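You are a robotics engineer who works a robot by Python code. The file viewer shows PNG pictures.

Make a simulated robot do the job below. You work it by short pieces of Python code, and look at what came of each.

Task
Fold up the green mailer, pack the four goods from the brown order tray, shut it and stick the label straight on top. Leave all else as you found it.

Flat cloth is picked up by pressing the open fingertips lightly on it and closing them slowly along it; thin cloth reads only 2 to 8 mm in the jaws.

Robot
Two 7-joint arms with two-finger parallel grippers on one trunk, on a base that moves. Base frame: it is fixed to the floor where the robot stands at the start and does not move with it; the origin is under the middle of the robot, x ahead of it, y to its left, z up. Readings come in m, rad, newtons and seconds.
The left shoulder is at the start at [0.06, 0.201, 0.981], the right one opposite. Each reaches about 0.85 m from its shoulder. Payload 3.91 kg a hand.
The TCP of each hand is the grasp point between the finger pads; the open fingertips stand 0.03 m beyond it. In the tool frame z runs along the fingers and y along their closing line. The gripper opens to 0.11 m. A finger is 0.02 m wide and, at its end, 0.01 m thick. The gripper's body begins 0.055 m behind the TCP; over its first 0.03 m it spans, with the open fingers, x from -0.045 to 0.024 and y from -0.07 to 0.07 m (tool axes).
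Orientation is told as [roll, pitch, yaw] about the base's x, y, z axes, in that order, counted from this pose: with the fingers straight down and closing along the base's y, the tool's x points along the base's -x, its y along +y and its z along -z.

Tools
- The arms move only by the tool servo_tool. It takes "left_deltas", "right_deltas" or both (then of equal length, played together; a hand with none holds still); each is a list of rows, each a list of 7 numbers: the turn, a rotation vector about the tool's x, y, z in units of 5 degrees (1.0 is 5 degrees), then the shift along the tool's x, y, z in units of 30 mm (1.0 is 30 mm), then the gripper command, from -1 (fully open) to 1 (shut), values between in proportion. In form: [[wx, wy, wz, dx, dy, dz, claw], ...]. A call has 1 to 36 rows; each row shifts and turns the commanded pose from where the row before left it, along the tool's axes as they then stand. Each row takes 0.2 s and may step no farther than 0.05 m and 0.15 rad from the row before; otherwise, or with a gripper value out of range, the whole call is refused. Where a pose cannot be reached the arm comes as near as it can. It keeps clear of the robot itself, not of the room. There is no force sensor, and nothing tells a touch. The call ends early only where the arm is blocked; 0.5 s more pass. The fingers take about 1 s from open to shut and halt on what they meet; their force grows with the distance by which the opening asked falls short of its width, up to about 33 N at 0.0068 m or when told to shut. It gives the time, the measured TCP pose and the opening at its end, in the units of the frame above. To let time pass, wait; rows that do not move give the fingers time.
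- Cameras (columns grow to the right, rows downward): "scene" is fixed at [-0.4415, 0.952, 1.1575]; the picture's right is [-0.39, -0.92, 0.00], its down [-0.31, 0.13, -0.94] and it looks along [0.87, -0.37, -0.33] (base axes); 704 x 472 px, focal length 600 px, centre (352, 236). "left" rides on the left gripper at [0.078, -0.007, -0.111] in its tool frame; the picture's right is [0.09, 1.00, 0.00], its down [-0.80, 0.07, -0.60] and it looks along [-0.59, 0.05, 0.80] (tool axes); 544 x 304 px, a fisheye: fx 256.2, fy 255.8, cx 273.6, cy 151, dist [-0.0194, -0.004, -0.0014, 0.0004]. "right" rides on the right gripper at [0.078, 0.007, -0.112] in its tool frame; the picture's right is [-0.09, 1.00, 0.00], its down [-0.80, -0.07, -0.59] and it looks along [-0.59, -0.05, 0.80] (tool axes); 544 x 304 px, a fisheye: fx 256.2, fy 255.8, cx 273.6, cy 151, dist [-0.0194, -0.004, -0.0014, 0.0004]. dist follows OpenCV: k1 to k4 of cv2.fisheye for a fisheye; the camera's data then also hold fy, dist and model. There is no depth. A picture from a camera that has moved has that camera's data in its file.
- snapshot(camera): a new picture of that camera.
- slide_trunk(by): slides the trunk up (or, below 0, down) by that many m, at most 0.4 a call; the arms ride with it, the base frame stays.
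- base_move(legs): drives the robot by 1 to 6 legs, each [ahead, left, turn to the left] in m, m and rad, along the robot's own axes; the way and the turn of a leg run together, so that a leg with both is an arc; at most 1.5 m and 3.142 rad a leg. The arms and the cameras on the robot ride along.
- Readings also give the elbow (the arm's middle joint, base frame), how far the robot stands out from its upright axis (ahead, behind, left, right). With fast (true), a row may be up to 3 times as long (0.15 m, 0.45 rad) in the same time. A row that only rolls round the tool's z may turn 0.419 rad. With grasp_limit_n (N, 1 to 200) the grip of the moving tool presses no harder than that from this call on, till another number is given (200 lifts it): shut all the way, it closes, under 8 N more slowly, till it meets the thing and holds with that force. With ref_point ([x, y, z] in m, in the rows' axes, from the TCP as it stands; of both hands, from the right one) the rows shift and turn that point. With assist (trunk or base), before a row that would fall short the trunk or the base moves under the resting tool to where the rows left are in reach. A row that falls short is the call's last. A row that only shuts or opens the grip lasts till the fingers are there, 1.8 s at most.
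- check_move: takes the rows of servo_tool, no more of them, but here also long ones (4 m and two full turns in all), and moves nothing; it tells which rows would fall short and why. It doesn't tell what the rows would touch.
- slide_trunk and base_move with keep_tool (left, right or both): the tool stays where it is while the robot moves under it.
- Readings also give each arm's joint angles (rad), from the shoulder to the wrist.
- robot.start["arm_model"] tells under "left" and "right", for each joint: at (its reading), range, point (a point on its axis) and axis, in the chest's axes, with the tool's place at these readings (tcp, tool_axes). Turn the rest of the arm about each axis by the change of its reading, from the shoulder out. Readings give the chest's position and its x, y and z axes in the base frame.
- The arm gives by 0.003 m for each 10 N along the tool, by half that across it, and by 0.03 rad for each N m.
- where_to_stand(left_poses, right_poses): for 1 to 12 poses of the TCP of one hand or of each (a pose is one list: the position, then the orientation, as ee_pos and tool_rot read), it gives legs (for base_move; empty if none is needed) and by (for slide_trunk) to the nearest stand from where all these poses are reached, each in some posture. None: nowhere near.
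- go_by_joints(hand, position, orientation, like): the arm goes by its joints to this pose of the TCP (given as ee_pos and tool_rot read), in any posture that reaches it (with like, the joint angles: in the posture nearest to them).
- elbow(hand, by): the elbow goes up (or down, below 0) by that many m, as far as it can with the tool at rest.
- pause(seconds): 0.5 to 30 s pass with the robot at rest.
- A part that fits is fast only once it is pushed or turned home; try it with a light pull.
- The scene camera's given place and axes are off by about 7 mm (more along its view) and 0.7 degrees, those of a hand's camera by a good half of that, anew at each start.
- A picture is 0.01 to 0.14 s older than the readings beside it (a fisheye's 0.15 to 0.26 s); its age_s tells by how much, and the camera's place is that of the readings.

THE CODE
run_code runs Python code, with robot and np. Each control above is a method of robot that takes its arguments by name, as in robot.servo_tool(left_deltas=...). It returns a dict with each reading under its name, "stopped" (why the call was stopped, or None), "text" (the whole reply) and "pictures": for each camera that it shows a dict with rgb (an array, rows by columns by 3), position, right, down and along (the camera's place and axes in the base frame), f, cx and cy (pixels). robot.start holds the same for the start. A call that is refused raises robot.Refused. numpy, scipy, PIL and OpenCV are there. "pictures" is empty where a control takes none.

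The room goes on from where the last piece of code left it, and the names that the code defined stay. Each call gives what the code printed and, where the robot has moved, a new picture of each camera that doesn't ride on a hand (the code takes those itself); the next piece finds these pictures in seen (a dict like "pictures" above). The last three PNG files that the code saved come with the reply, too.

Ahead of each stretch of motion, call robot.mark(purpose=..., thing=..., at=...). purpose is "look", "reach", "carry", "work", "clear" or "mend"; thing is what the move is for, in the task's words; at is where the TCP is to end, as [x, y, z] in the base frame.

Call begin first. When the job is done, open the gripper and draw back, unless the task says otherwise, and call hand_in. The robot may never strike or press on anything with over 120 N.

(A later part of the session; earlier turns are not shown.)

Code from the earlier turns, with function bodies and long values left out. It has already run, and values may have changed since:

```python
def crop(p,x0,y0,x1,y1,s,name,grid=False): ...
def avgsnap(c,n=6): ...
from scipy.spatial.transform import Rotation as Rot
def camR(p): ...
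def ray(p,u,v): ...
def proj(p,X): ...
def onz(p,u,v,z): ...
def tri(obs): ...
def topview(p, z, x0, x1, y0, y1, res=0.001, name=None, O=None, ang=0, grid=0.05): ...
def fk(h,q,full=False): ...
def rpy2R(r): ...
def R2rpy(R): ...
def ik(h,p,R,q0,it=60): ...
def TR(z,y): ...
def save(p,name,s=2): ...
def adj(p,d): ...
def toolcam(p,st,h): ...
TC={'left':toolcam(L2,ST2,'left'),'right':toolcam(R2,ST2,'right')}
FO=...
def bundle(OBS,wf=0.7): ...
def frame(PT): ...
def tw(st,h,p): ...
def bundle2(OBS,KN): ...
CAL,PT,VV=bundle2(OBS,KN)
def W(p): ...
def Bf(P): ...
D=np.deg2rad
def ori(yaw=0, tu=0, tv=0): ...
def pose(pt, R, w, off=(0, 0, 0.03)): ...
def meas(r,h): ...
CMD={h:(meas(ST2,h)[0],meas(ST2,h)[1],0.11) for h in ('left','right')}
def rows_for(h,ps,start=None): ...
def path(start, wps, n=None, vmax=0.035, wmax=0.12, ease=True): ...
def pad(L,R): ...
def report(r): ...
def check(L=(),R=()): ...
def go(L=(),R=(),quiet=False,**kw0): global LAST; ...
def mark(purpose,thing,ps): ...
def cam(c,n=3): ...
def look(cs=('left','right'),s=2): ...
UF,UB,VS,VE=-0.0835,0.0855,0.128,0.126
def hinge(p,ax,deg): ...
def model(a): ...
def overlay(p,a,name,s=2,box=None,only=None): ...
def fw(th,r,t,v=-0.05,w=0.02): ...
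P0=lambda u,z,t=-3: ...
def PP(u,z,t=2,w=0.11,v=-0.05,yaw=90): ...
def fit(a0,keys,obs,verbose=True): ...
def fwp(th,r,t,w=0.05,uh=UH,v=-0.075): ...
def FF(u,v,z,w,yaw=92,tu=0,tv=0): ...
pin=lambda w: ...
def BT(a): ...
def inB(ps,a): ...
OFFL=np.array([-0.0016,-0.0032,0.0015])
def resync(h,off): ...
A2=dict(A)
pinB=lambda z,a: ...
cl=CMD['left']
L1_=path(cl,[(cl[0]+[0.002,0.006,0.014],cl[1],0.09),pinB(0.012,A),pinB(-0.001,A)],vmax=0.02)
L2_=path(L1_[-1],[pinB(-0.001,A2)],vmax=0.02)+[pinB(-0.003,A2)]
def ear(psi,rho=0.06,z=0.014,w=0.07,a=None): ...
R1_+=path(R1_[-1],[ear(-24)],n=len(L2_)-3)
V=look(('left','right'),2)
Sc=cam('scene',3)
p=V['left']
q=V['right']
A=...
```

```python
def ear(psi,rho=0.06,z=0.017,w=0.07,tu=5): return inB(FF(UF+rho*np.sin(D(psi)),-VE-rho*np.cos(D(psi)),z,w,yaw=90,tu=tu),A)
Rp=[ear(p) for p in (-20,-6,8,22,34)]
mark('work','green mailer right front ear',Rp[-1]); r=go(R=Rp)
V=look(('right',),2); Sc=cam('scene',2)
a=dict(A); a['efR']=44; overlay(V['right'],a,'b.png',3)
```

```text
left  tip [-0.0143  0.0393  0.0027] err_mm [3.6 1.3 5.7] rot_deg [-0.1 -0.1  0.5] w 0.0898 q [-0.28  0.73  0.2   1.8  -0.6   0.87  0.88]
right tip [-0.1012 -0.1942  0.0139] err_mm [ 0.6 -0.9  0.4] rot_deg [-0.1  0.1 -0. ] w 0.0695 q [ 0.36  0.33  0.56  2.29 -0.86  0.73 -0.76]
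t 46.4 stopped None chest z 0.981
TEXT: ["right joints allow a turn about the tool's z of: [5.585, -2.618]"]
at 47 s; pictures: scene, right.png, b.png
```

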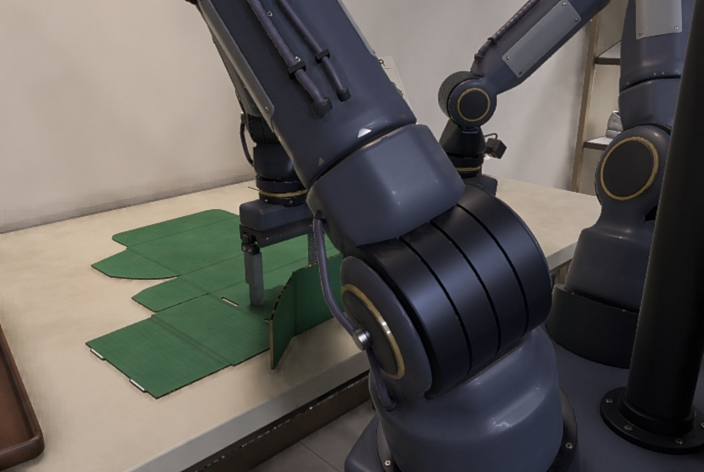

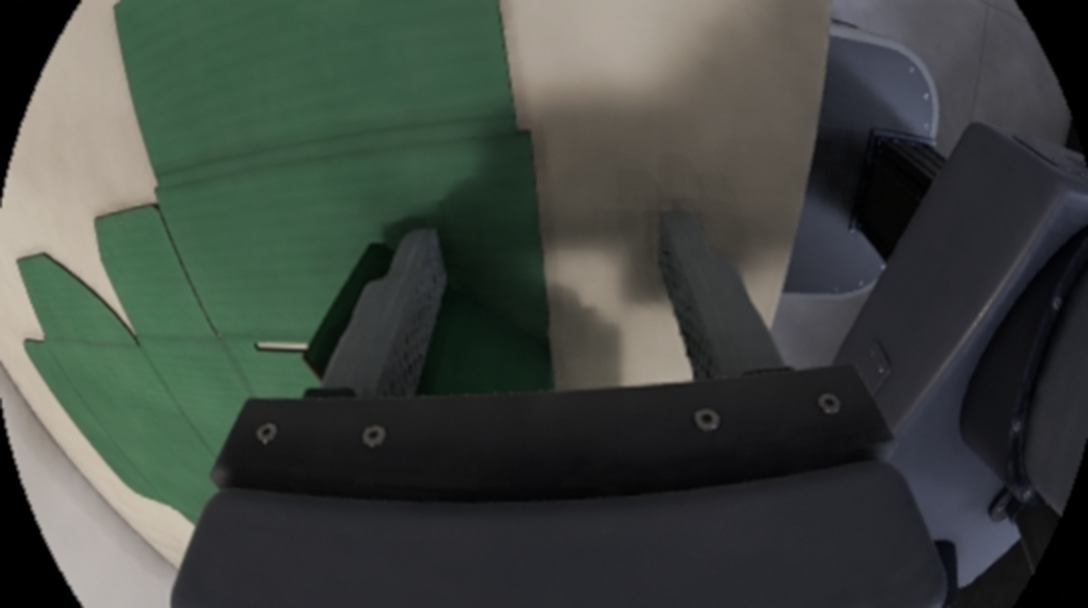

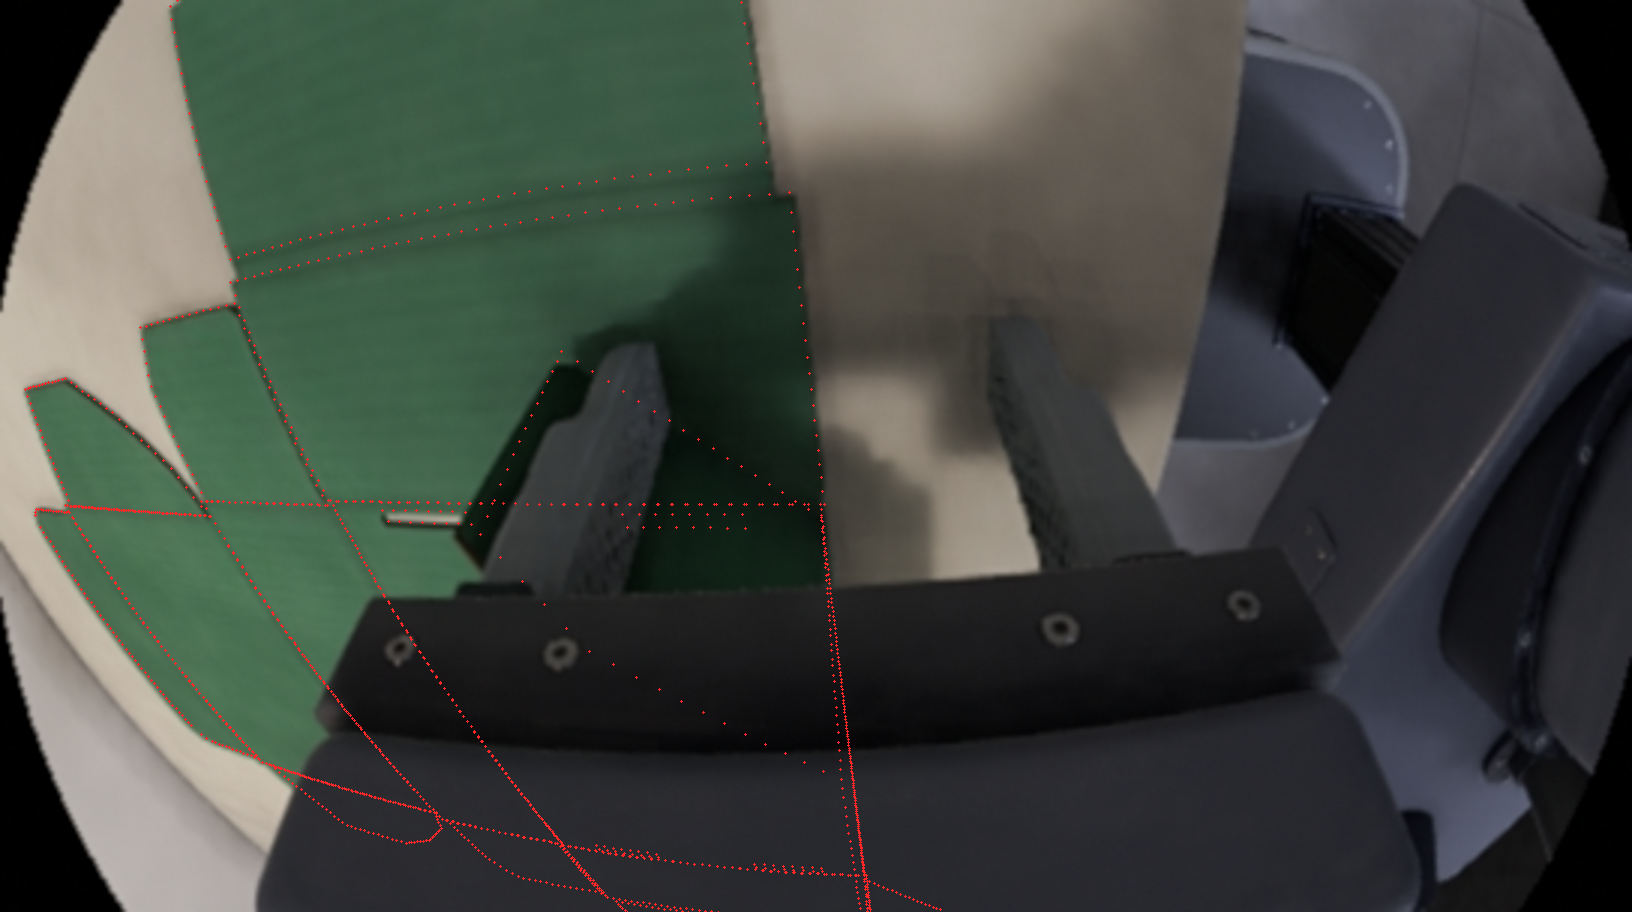

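```python
Rp=[ear(52,0.058,w=0.075),ear(72,0.056,w=0.078,tu=4),ear(92,0.054,w=0.078,tu=3),ear(112,0.053,z=0.02,w=0.075,tu=2),ear(130,0.053,z=0.024,w=0.07,tu=1),ear(143,0.054,z=0.028,w=0.062,tu=0)]
pin=lambda w,du=0.003:inB(pose((UF+du,-VE+0.047,0.03),ori(90),w),A)
Rp+=[pin(0.045,0.002),pin(0.0)]
mark('work','green mailer right front ear',Rp[-1]); r=go(R=Rp,grasp_limit_n=8)
V=look(('left','right'),2)
```

```text
left  tip [-0.0144  0.0392  0.0027] err_mm [3.5 1.2 5.7] rot_deg [-0.1 -0.2  0.5] w 0.0898 q [-0.28  0.73  0.2   1.8  -0.61  0.87  0.89]
right tip [-0.0994 -0.0952  0.0292] err_mm [-1.7  1.  -0.8] rot_deg [-0.2 -0.1  0. ] w 0.0606 q [ 0.06  0.52  0.61  2.13 -0.78  0.93 -0.51]
t 48.7 stopped None chest z 0.981
TEXT: ["right joints allow a turn about the tool's z of: [5.236, -2.793]"]
at 50 s; pictures: scene, left.png, right.png
```

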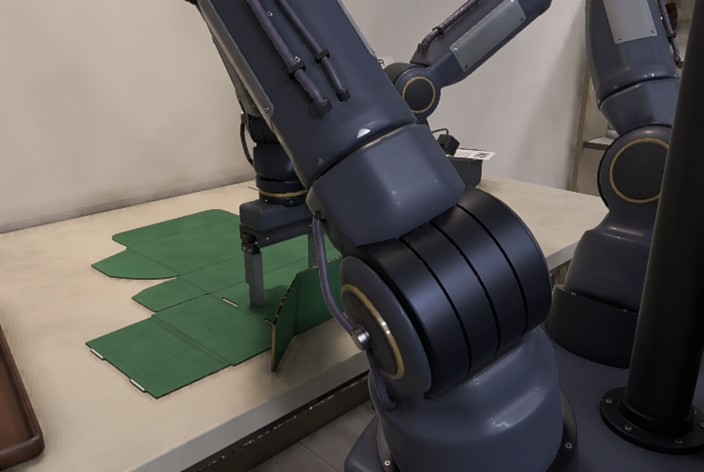

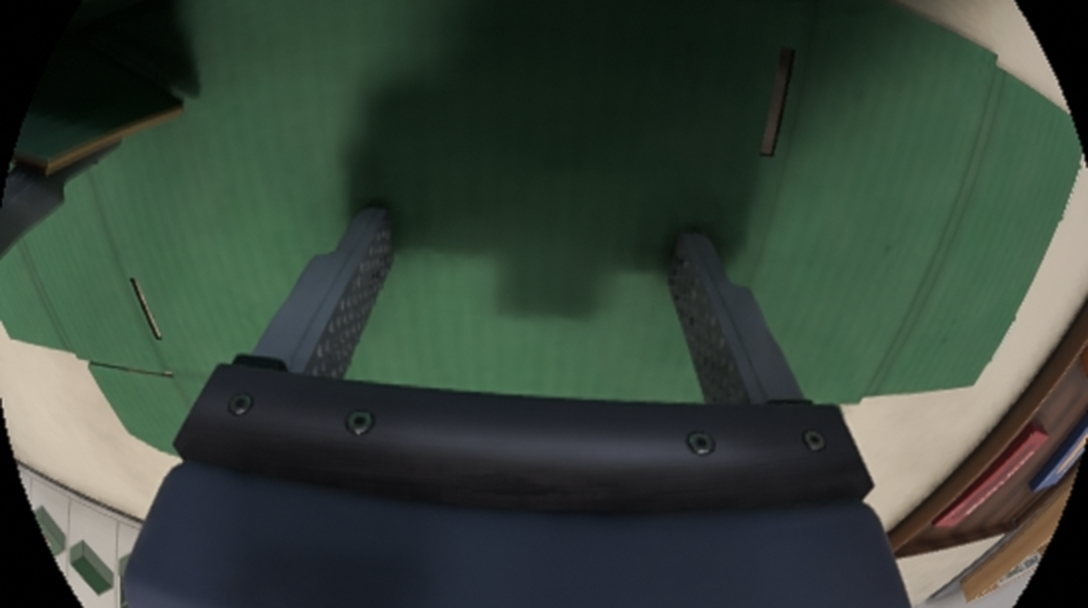

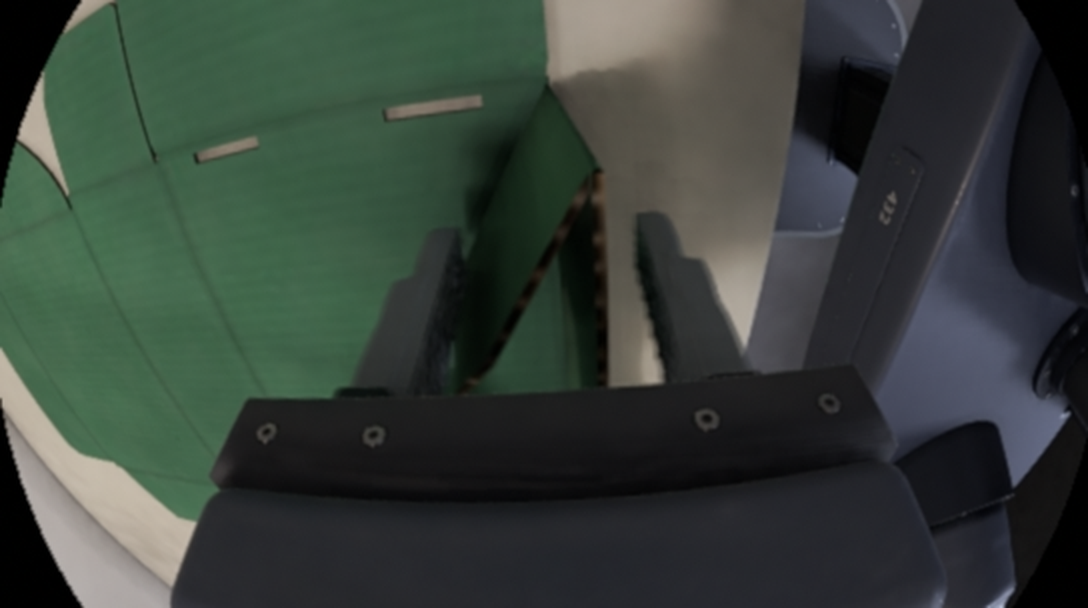

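```python
r=robot.pause(seconds=0.5); LAST=r; report(r)
V=look(('right',),3)
```

```text
left  tip [-0.0144  0.0392  0.0027] err_mm [3.5 1.2 5.7] rot_deg [-0.1 -0.2  0.5] w 0.0898 q [-0.28  0.73  0.2   1.8  -0.61  0.87  0.89]
right tip [-0.0991 -0.0954  0.0287] err_mm [-1.5  0.8 -1.3] rot_deg [-0.2 -0.2  0. ] w 0.0153 q [ 0.06  0.52  0.61  2.13 -0.78  0.93 -0.52]
t 51.7 stopped None chest z 0.981
at 52 s; pictures: scene, right.png
```

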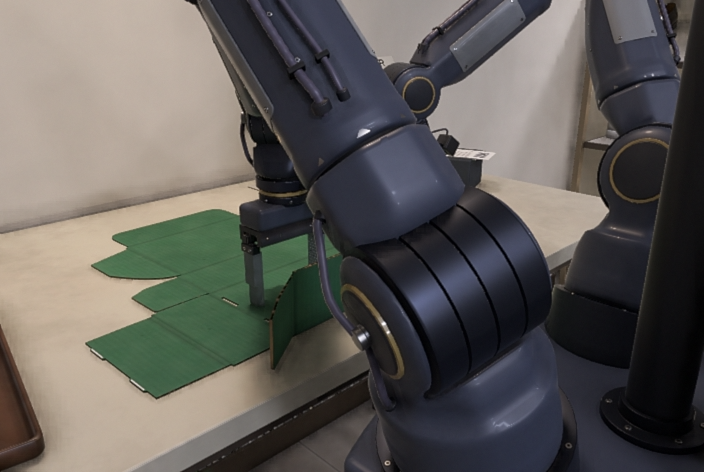

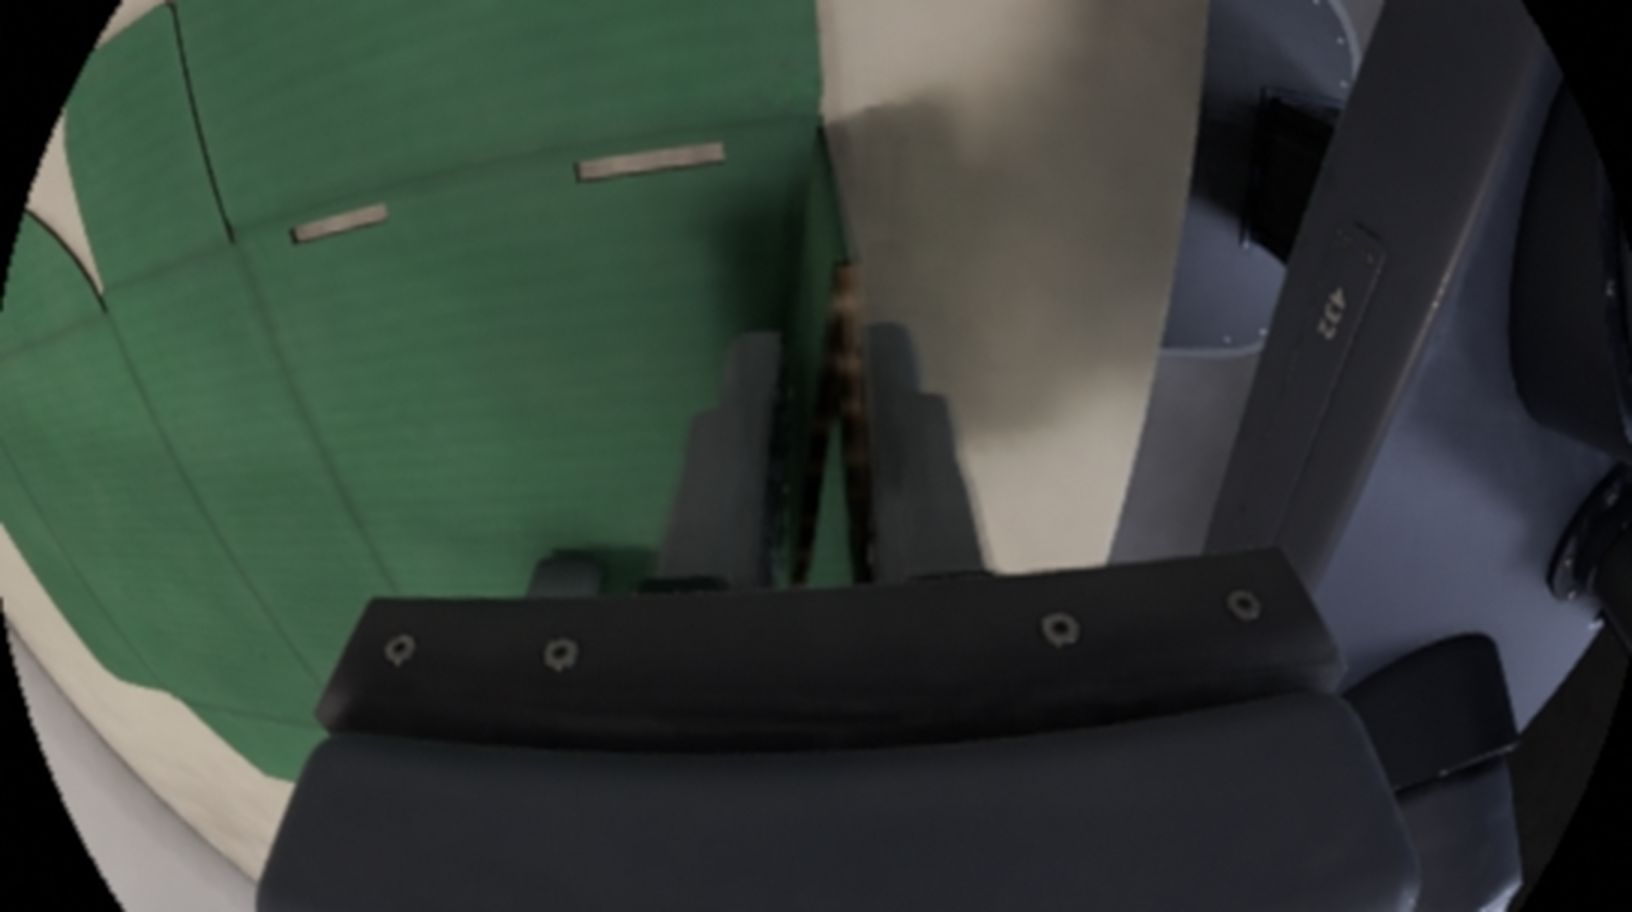

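```python
def PS(s,u,v,z,t=2.5,w=0.11,yaw=0,tu=0):
    # outer pad's bottom edge at (u, s*v, z); tips swung inward by t
    return inB(pose((u,s*v,z),ori(yaw,tu,-s*t),w,off=(0,s*w/2,0.03)),A)
R1_=path(CMD['right'][:2]+(0.015,),[inB(pose((UF+0.008,-VE+0.042,0.045),ori(90),0.055),A),inB(pose((UF+0.02,-VE+0.03,0.112),ori(88),0.07),A)],vmax=0.025)
R2_=path(R1_[-1],[inB(pose((0.04,-0.15,0.115),ori(45),0.11),A),PS(-1,0.122,0.21,0.04),PS(-1,0.125,0.21,0.006)],wmax=0.14)+[PS(-1,0.125,0.2095,-0.001)]
R1_=path(CMD['right'][:2]+(0.015,),[inB(pose((UF+0.008,-VE+0.042,0.045),ori(90),0.055),A),inB(pose((UF+0.02,-VE+0.03,0.112),ori(88),0.07),A),inB(pose((0.04,-0.15,0.115),ori(45),0.11),A),PS(-1,0.122,0.21,0.04),PS(-1,0.125,0.21,0.006)],wmax=0.125,vmax=0.03)+[PS(-1,0.125,0.2095,-0.001)]
check(R=R1_)
mark('reach','green mailer right back ear',R1_[-1]); r=go(R=R1_,grasp_limit_n=200)
V=look(('left','right'),2); overlay(V['right'],A,'b.png',3); crop(V['right'],140,80,240,180,9,'c.png',10)
```

```text
22 rows: every row is in reach
left  tip [-0.0144  0.0391  0.0027] err_mm [3.5 1.1 5.7] rot_deg [ 0.  -0.3  0.4] w 0.0898 q [-0.28  0.73  0.2   1.81 -0.61  0.87  0.89]
right tip [ 0.1101 -0.1593  0.003 ] err_mm [-1.5  0.7  1.6] rot_deg [ 0.1 -0.   0.1] w 0.1102 q [ 0.07  0.83  0.28  1.4  -0.6   1.05  0.42]
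t 56.7 stopped None chest z 0.9811
TEXT: ["right joints allow a turn about the tool's z of: [3.491, -3.665]"]
at 57 s; pictures: scene, right.png, b.png, c.png
```

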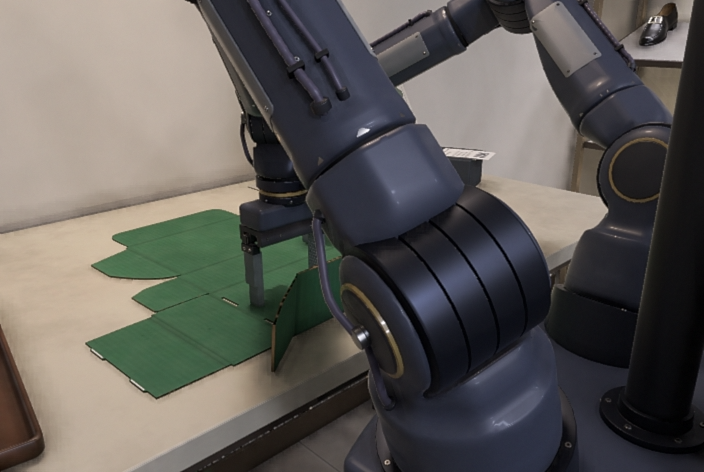

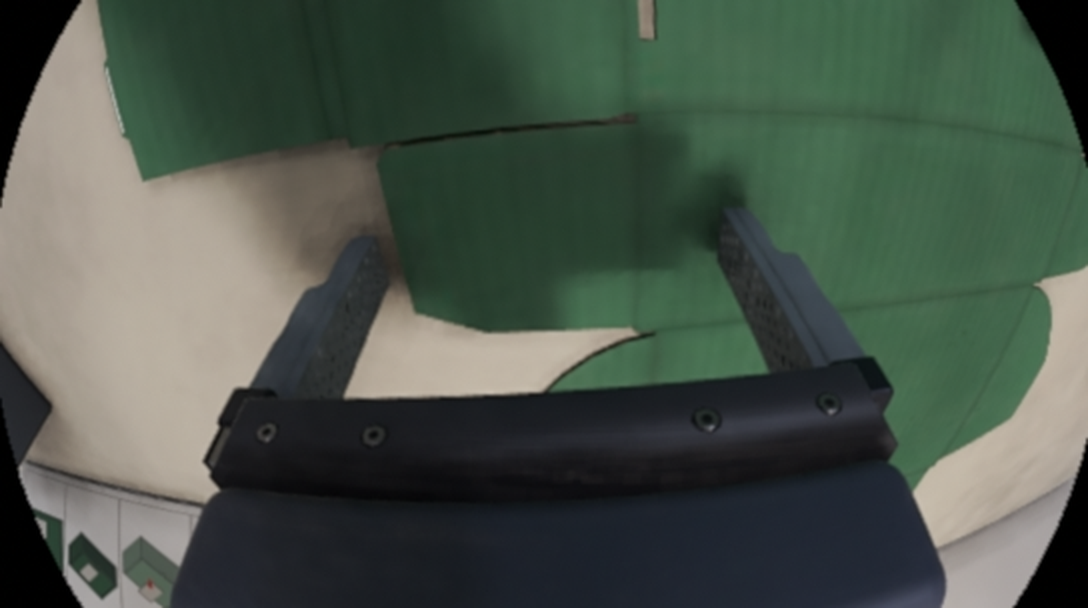

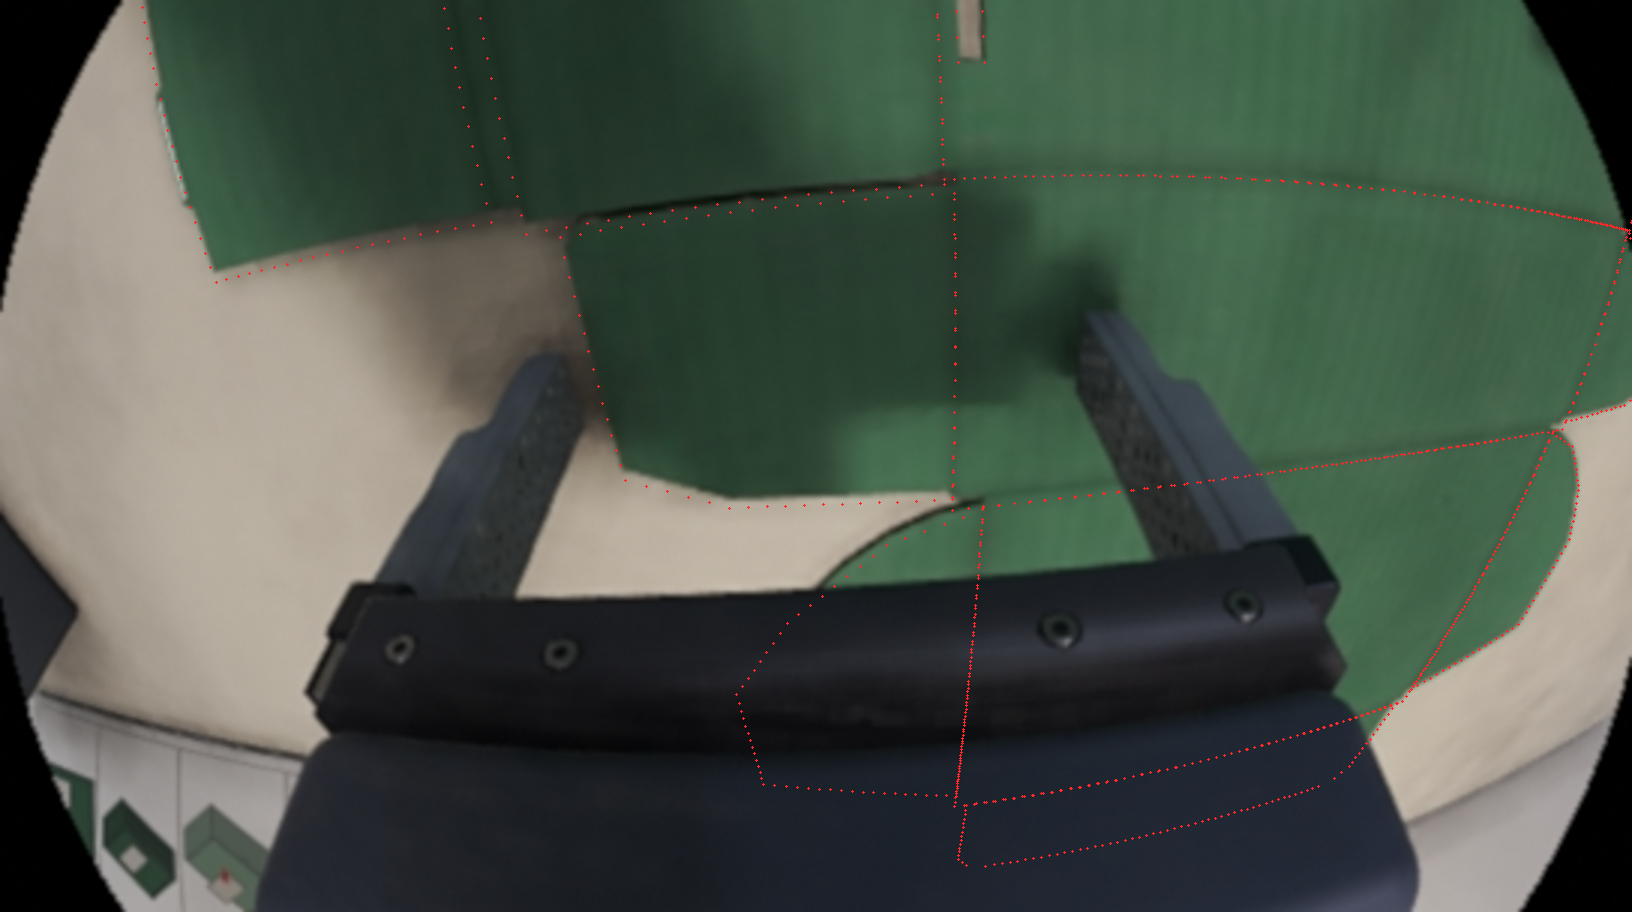

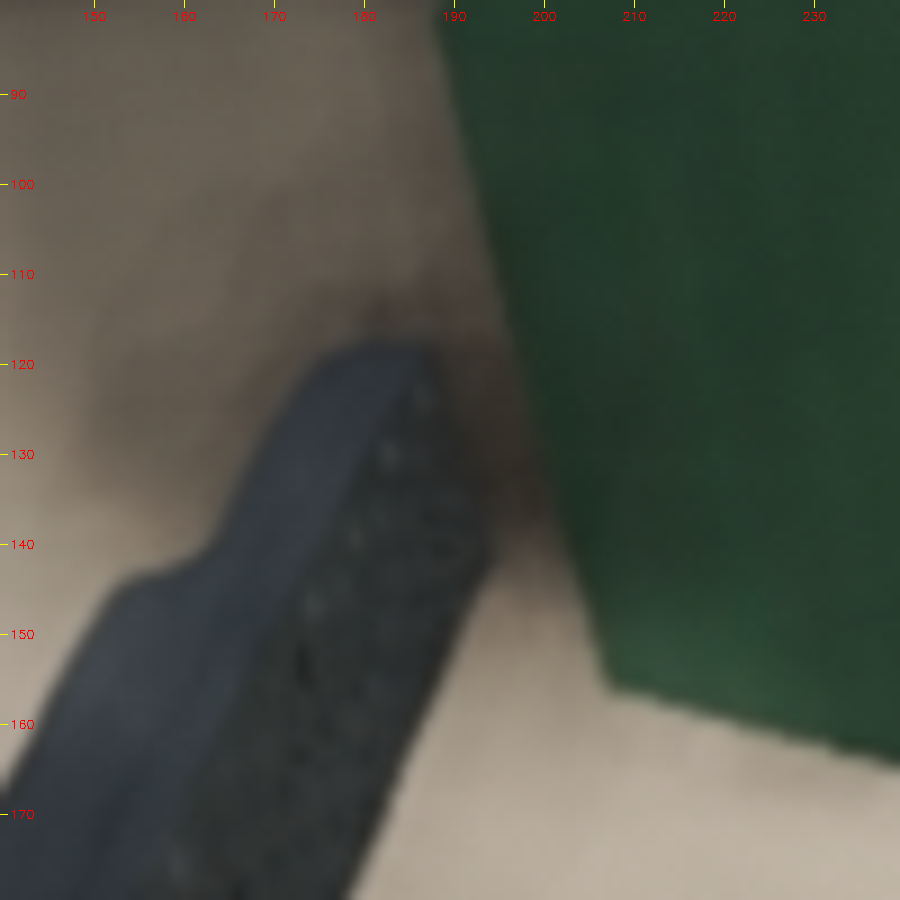

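```python
def toB(P,a):
    R,t=BT(a); return (np.array(P)-t)@R
q=V['right']
for uv in [(196.2,117),(199.8,129),(203.3,141)]: print('edge',toB(onz(q,*uv,0.0025),A))
p,R,w=meas(LAST,'right')
for x in (.009,-.009):
    P=p+R@np.array([x,-.055,.03]); print('pad',toB(P,A),proj(q,P))
for uv in [(186.7,117.7),(194,141)]: print('pad seen',toB(onz(q,*uv,0.0006),A))
```

```text
edge [ 0.1151 -0.2044  0.0025]
edge [ 0.1243 -0.2042  0.0025]
edge [ 0.134  -0.2041  0.0025]
pad [ 0.1147 -0.2086  0.0005] [[190.6898 115.7855]]
pad [ 0.1327 -0.2086  0.0005] [[197.1747 138.4398]]
pad seen [ 0.1156 -0.2117  0.0006]
pad seen [ 0.1344 -0.2114  0.0006]
at 57 s; pictures: none, as the robot has not moved
```

```python
for i in range(3):
    s=robot.snapshot(camera='right')['pictures']['right']; t=toolcam(s,LAST,'right'); print(s['position'],t['position'],t['along'])
print(TC['right']['position'],TC['right']['along'])
t=adj(TC['right'],CAL['right']); print(proj(t,[[.009,-.055,.03],[-.009,-.055,.03],[.009,.055,.03],[-.009,.055,.03]]),FO['right'])
print(LAST['text'])
```

```text
[0.3867 0.5594 0.9451] [ 0.0769  0.0054 -0.112 ] [-0.5921 -0.0515  0.8042]
[0.3867 0.5594 0.9451] [ 0.0769  0.0054 -0.112 ] [-0.5921 -0.0515  0.8042]
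[0.3867 0.5594 0.9451] [ 0.0769  0.0054 -0.112 ] [-0.5921 -0.0515  0.8042]
[ 0.0772  0.0067 -0.1108] [-0.5924 -0.0522  0.804 ]
[[188.6242 117.157 ]
 [195.25   139.8138]
 [359.2824 104.3826]
 [356.9886 128.4165]] [[186.7 117.7]
 [194.  141. ]
 [360.7 104.3]
 [358.  129. ]]
time: 56.7
left_ee_pos: [0.2701, 0.7336, 0.8327]
left_tool_rot: [0.0, -0.005, 0.367]
left_width: 0.0898
left_joint angles: [-0.279, 0.728, 0.195, 1.806, -0.606, 0.866, 0.887]
left_elbow: [0.0584, 0.8532, 1.2414]
right_ee_pos: [0.4572, 0.5905, 0.833]
right_tool_rot: [0.046, -0.001, 0.418]
right_width: 0.1102
right_joint angles: [0.07, 0.834, 0.283, 1.405, -0.597, 1.049, 0.417]
right_elbow: [0.2834, 0.3743, 1.1889]
right joints allow a turn about the tool's z of: [3.491, -3.665]
trunk travel left (down, up): [-0.425, 0.165]
robot x, y, heading: [-0.1144, 0.536, 0.376]
stands out: [0.606, 0.287, 0.297, 0.371]
chest position: [-0.1131, 0.5365, 0.9811]
chest axes: [[0.9316, 0.3635, -0.0018], [-0.3635, 0.9316, 0.0001], [0.0017, 0.0006, 1.0]]
at 57 s; pictures: none, as the robot has not moved
```

```python
VH=0.1248
def eb(th,r,t,w=0.11): return PS(-1,0.125,VH+r*np.cos(D(th)),0.0003+r*np.sin(D(th)),t,w)
Rp=[PS(-1,0.125,0.205,-0.001),PS(-1,0.125,0.2012,-0.0008),PS(-1,0.125,0.2010,0.0005)]
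Rp+=[eb(*a) for a in [(4,.0762,2.5),(10,.0761,2.5),(17,.076,2.5),(24,.0758,3),(31,.0756,5),(38,.0753,9),(45,.0745,14),(52,.072,19),(60,.067,22)]]
mark('work','green mailer right back ear',Rp[-1]); r=go(R=Rp)
V=look(('right',),3)
```

```text
left  tip [-0.0146  0.0392  0.0027] err_mm [3.3 1.2 5.7] rot_deg [ 0.  -0.3  0.5] w 0.0898 q [-0.28  0.73  0.2   1.8  -0.61  0.87  0.88]
right tip [ 0.1097 -0.1218  0.087 ] err_mm [ 0.6 -7.6  8.6] rot_deg [-2.6 -0.4 -0.2] w 0.1102 q [ 0.17  0.74  0.44  1.34 -0.34  1.15  0.28]
t 59.6 stopped None chest z 0.9819
TEXT: ["right joints allow a turn about the tool's z of: [3.491, -3.665]"]
at 60 s; pictures: scene, right.png
```

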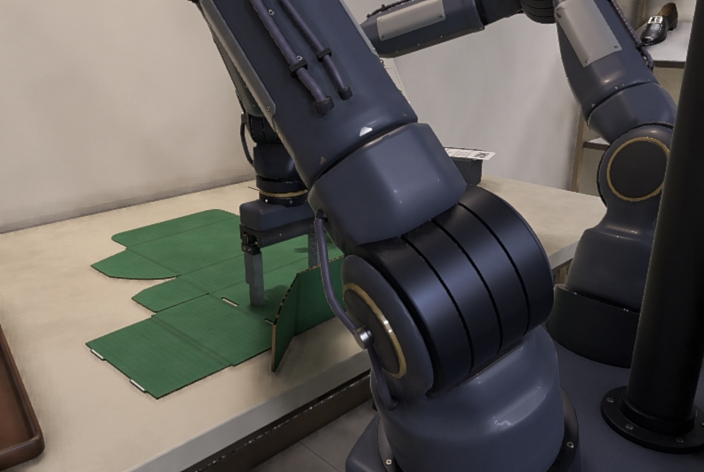

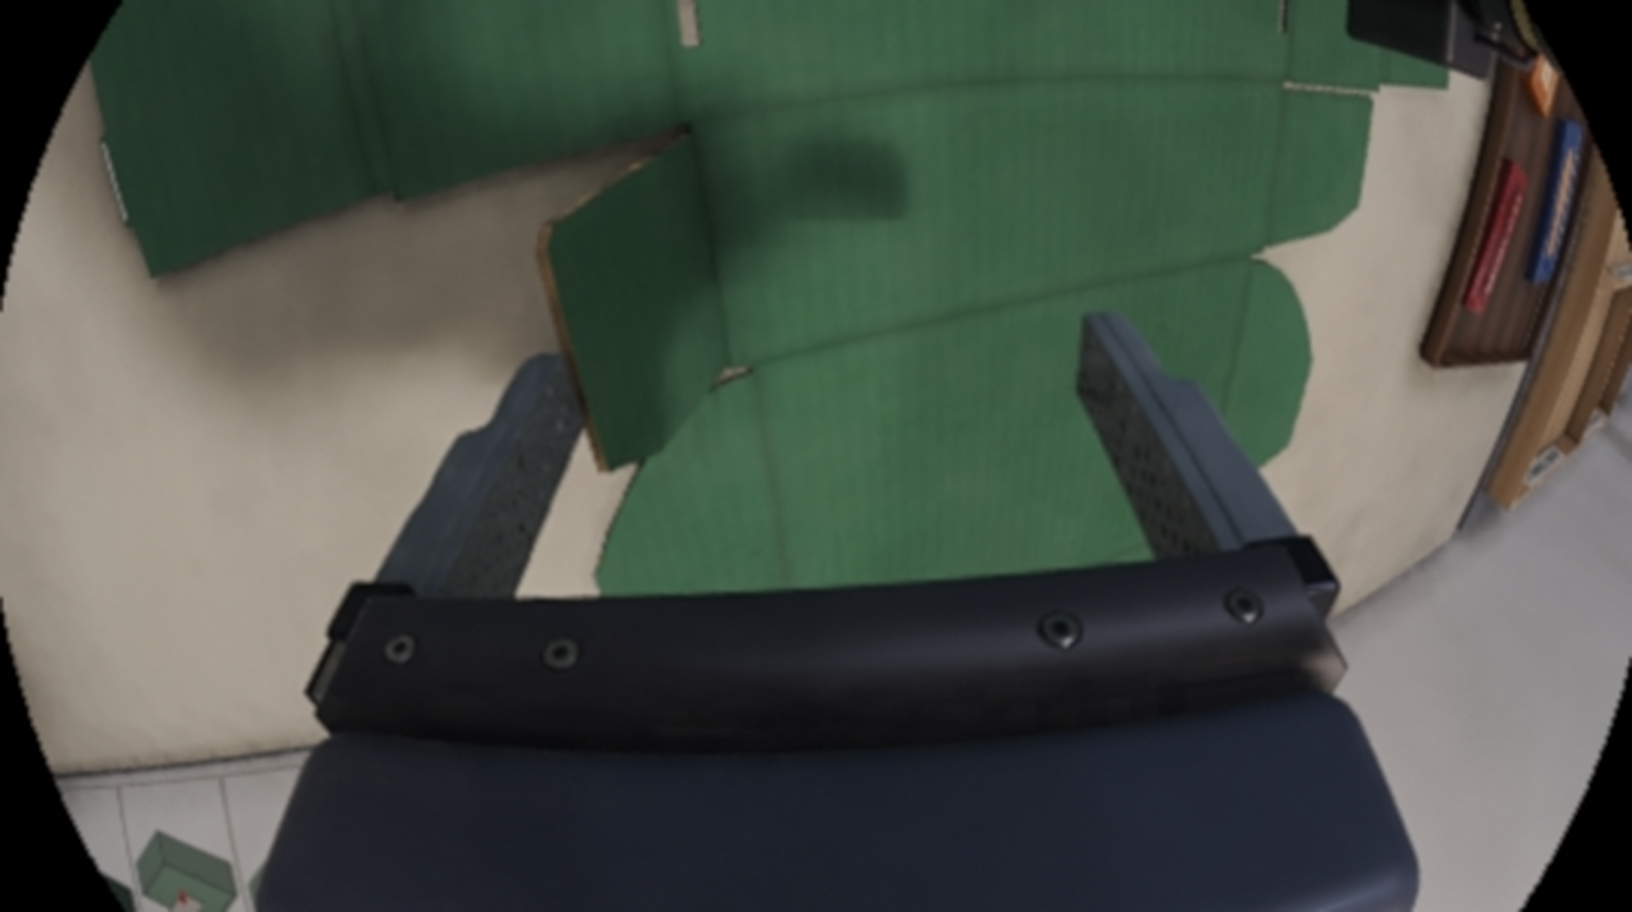

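```python
Rp=[eb(*a) for a in [(59,.078,22),(55,.085,22),(38,.087,24),(20,.086,26),(13,.078,28),(16,.066,30)]]
Rp+=[eb(*a) for a in [(28,.061,30,.1),(44,.059,30,.09),(62,.058,28,.08),(82,.058,26,.07),(102,.058,23,.06),(122,.058,19,.05),(140,.058,14,.05),(153,.058,10,.05),(161,.058,8,.05)]]
check(R=Rp)
mark('work','green mailer right back ear',Rp[-1]); r=go(R=Rp)
V=look(('left','right'),2)
```

```text
15 rows: every row is in reach
left  tip [-0.0145  0.0392  0.0027] err_mm [3.4 1.2 5.7] rot_deg [ 0.  -0.2  0.5] w 0.0898 q [-0.28  0.73  0.2   1.81 -0.61  0.87  0.89]
right tip [ 0.1054 -0.0503  0.0233] err_mm [-0.1  0.7  0.6] rot_deg [-0.2 -0.   0.1] w 0.0503 q [-0.1   0.89  0.3   1.34 -0.5   1.06  0.54]
t 62.9 stopped None chest z 0.9818
TEXT: ["right joints allow a turn about the tool's z of: [3.316, -3.84]"]
at 63 s; pictures: scene, left.png, right.png
```

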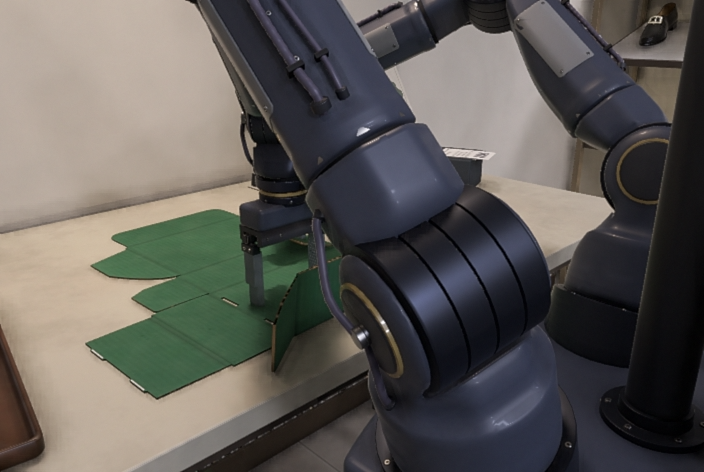

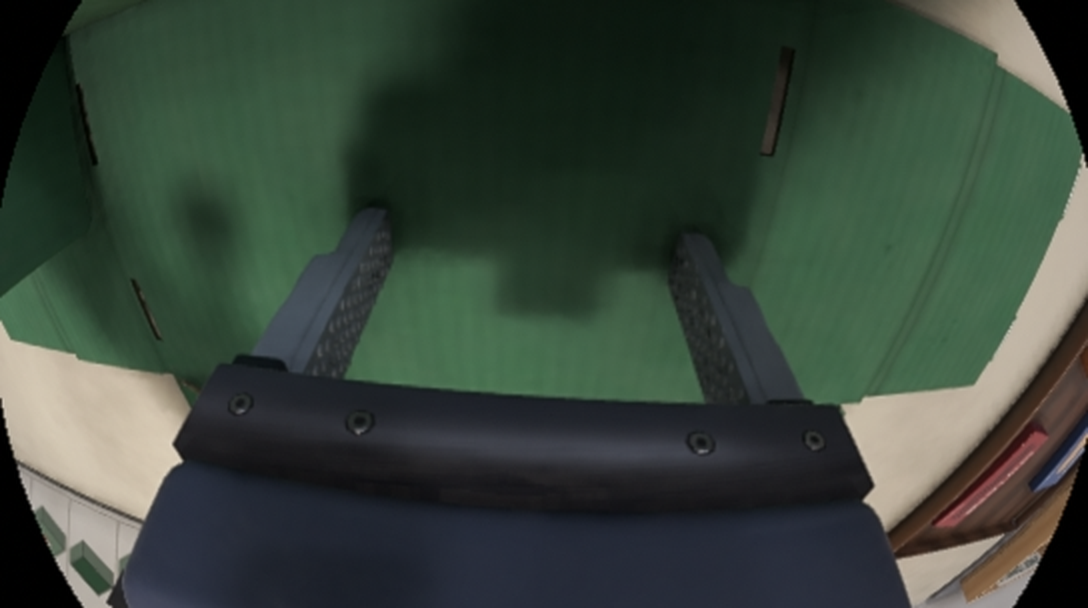

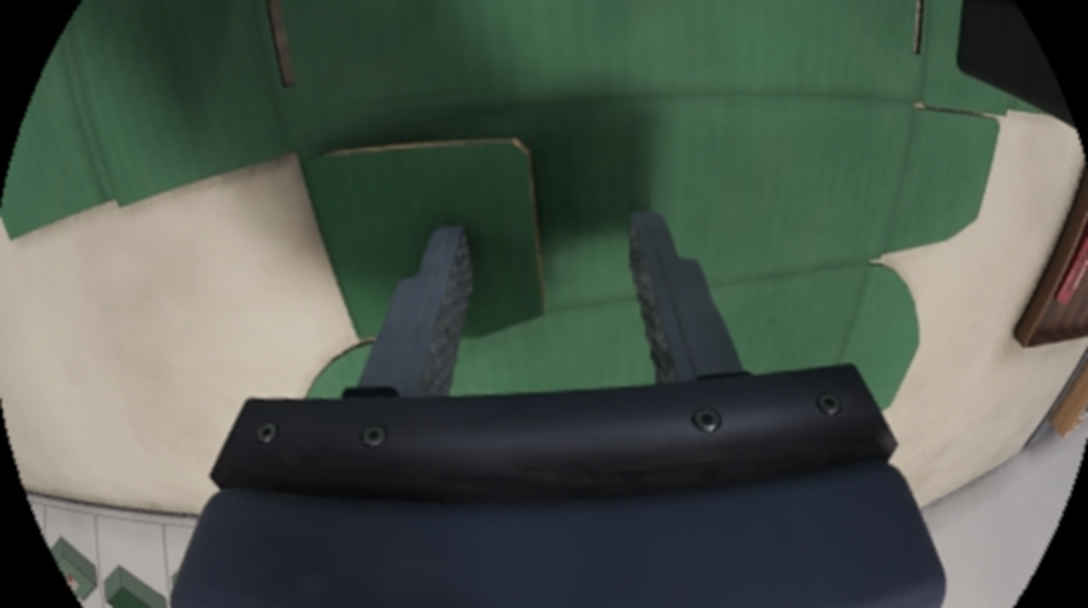

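```python
def bw(th,w,a0=0.052,b0=0.052,tu=None,dz=0.):
    c,s=np.cos(D(th)),np.sin(D(th))
    if tu is None: tu=-20+45*th/90
    return inB(pose((UB+b0*c-a0*s,-0.1255,0.00125+b0*s+a0*c+dz),ori(0,tu),w,off=(0,0,0.015)),A)
Rp=[PS(-1,0.126,VH+.058*np.cos(D(148)),.058*np.sin(D(148)),9,0.05,tu=-3),PS(-1,0.127,VH+.057*np.cos(D(128)),.057*np.sin(D(128)),7,0.04,tu=-8),PS(-1,0.13,VH+.052*np.cos(D(108)),.052*np.sin(D(108)),4,0.03,tu=-13),PS(-1,0.132,VH+.002,0.043,1,0.02,tu=-18),bw(0,0.016),bw(0,0.0)]
check(R=Rp+[bw(t,0) for t in range(10,91,10)])
mark('reach','green mailer right back ear',Rp[-1]); r=go(R=Rp,grasp_limit_n=8)
V=look(('right',),3)
```

```text
15 rows: every row is in reach
left  tip [-0.0145  0.0392  0.0027] err_mm [3.3 1.2 5.7] rot_deg [-0.1 -0.4  0.4] w 0.0898 q [-0.28  0.73  0.2   1.81 -0.61  0.86  0.89]
right tip [ 0.1151 -0.1298  0.0406] err_mm [-2.1  0.7  1.4] rot_deg [0.3 0.2 0. ] w 0.0025 q [-0.07  1.08  0.24  0.88 -0.46  1.65  0.32]
t 66.6 stopped None chest z 0.9818
TEXT: ["right joints allow a turn about the tool's z of: [2.967, -3.491]"]
at 67 s; pictures: scene, right.png
```

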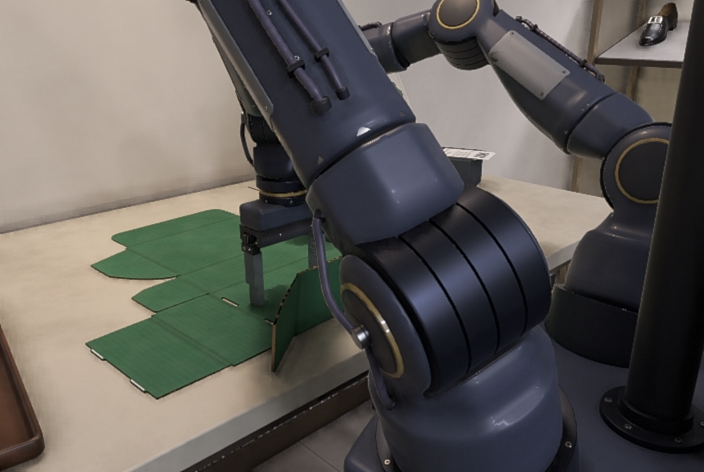

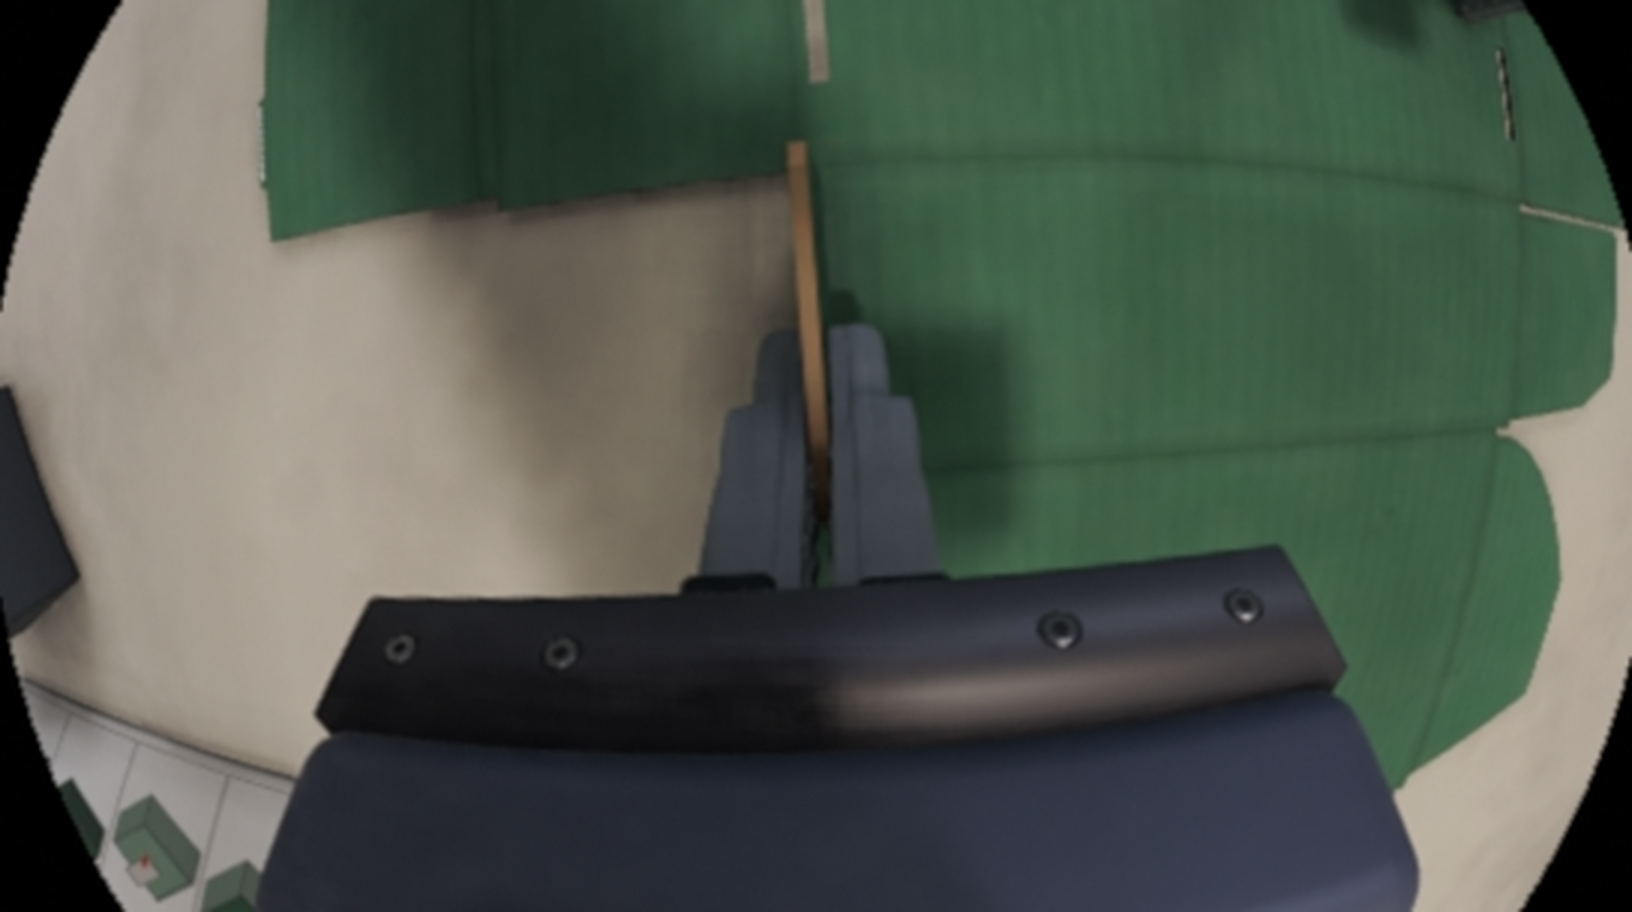

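```python
Rp=[bw(t,0) for t in (4,12,22,33,44,55,64,70)]
mark('work','green mailer back wall',Rp[-1]); r=go(R=Rp)
V=look(('left','right'),2); Sc=cam('scene',3)
a=dict(A); a.update(b=70,ebR=90,efR=80); overlay(Sc,a,'a.png',3,(0,0,450,420))
```

```text
left  tip [-0.0183  0.0383  0.0039] err_mm [-0.2  0.4  6.9] rot_deg [-0.1  0.2 -0.5] w 0.0897 q [-0.28  0.73  0.2   1.81 -0.6   0.87  0.87]
right tip [ 0.0443 -0.1383  0.0561] err_mm [ 0.7 -3.3  2.6] rot_deg [-0.3 -0.5 -0.3] w 0.0044 q [-0.1   0.5   0.2   1.88 -0.78  0.74  0.77]
t 68.7 stopped None chest z 0.9807
TEXT: ["right joints allow a turn about the tool's z of: [3.84, -4.014]"]
at 69 s; pictures: scene, left.png, right.png, a.png
```

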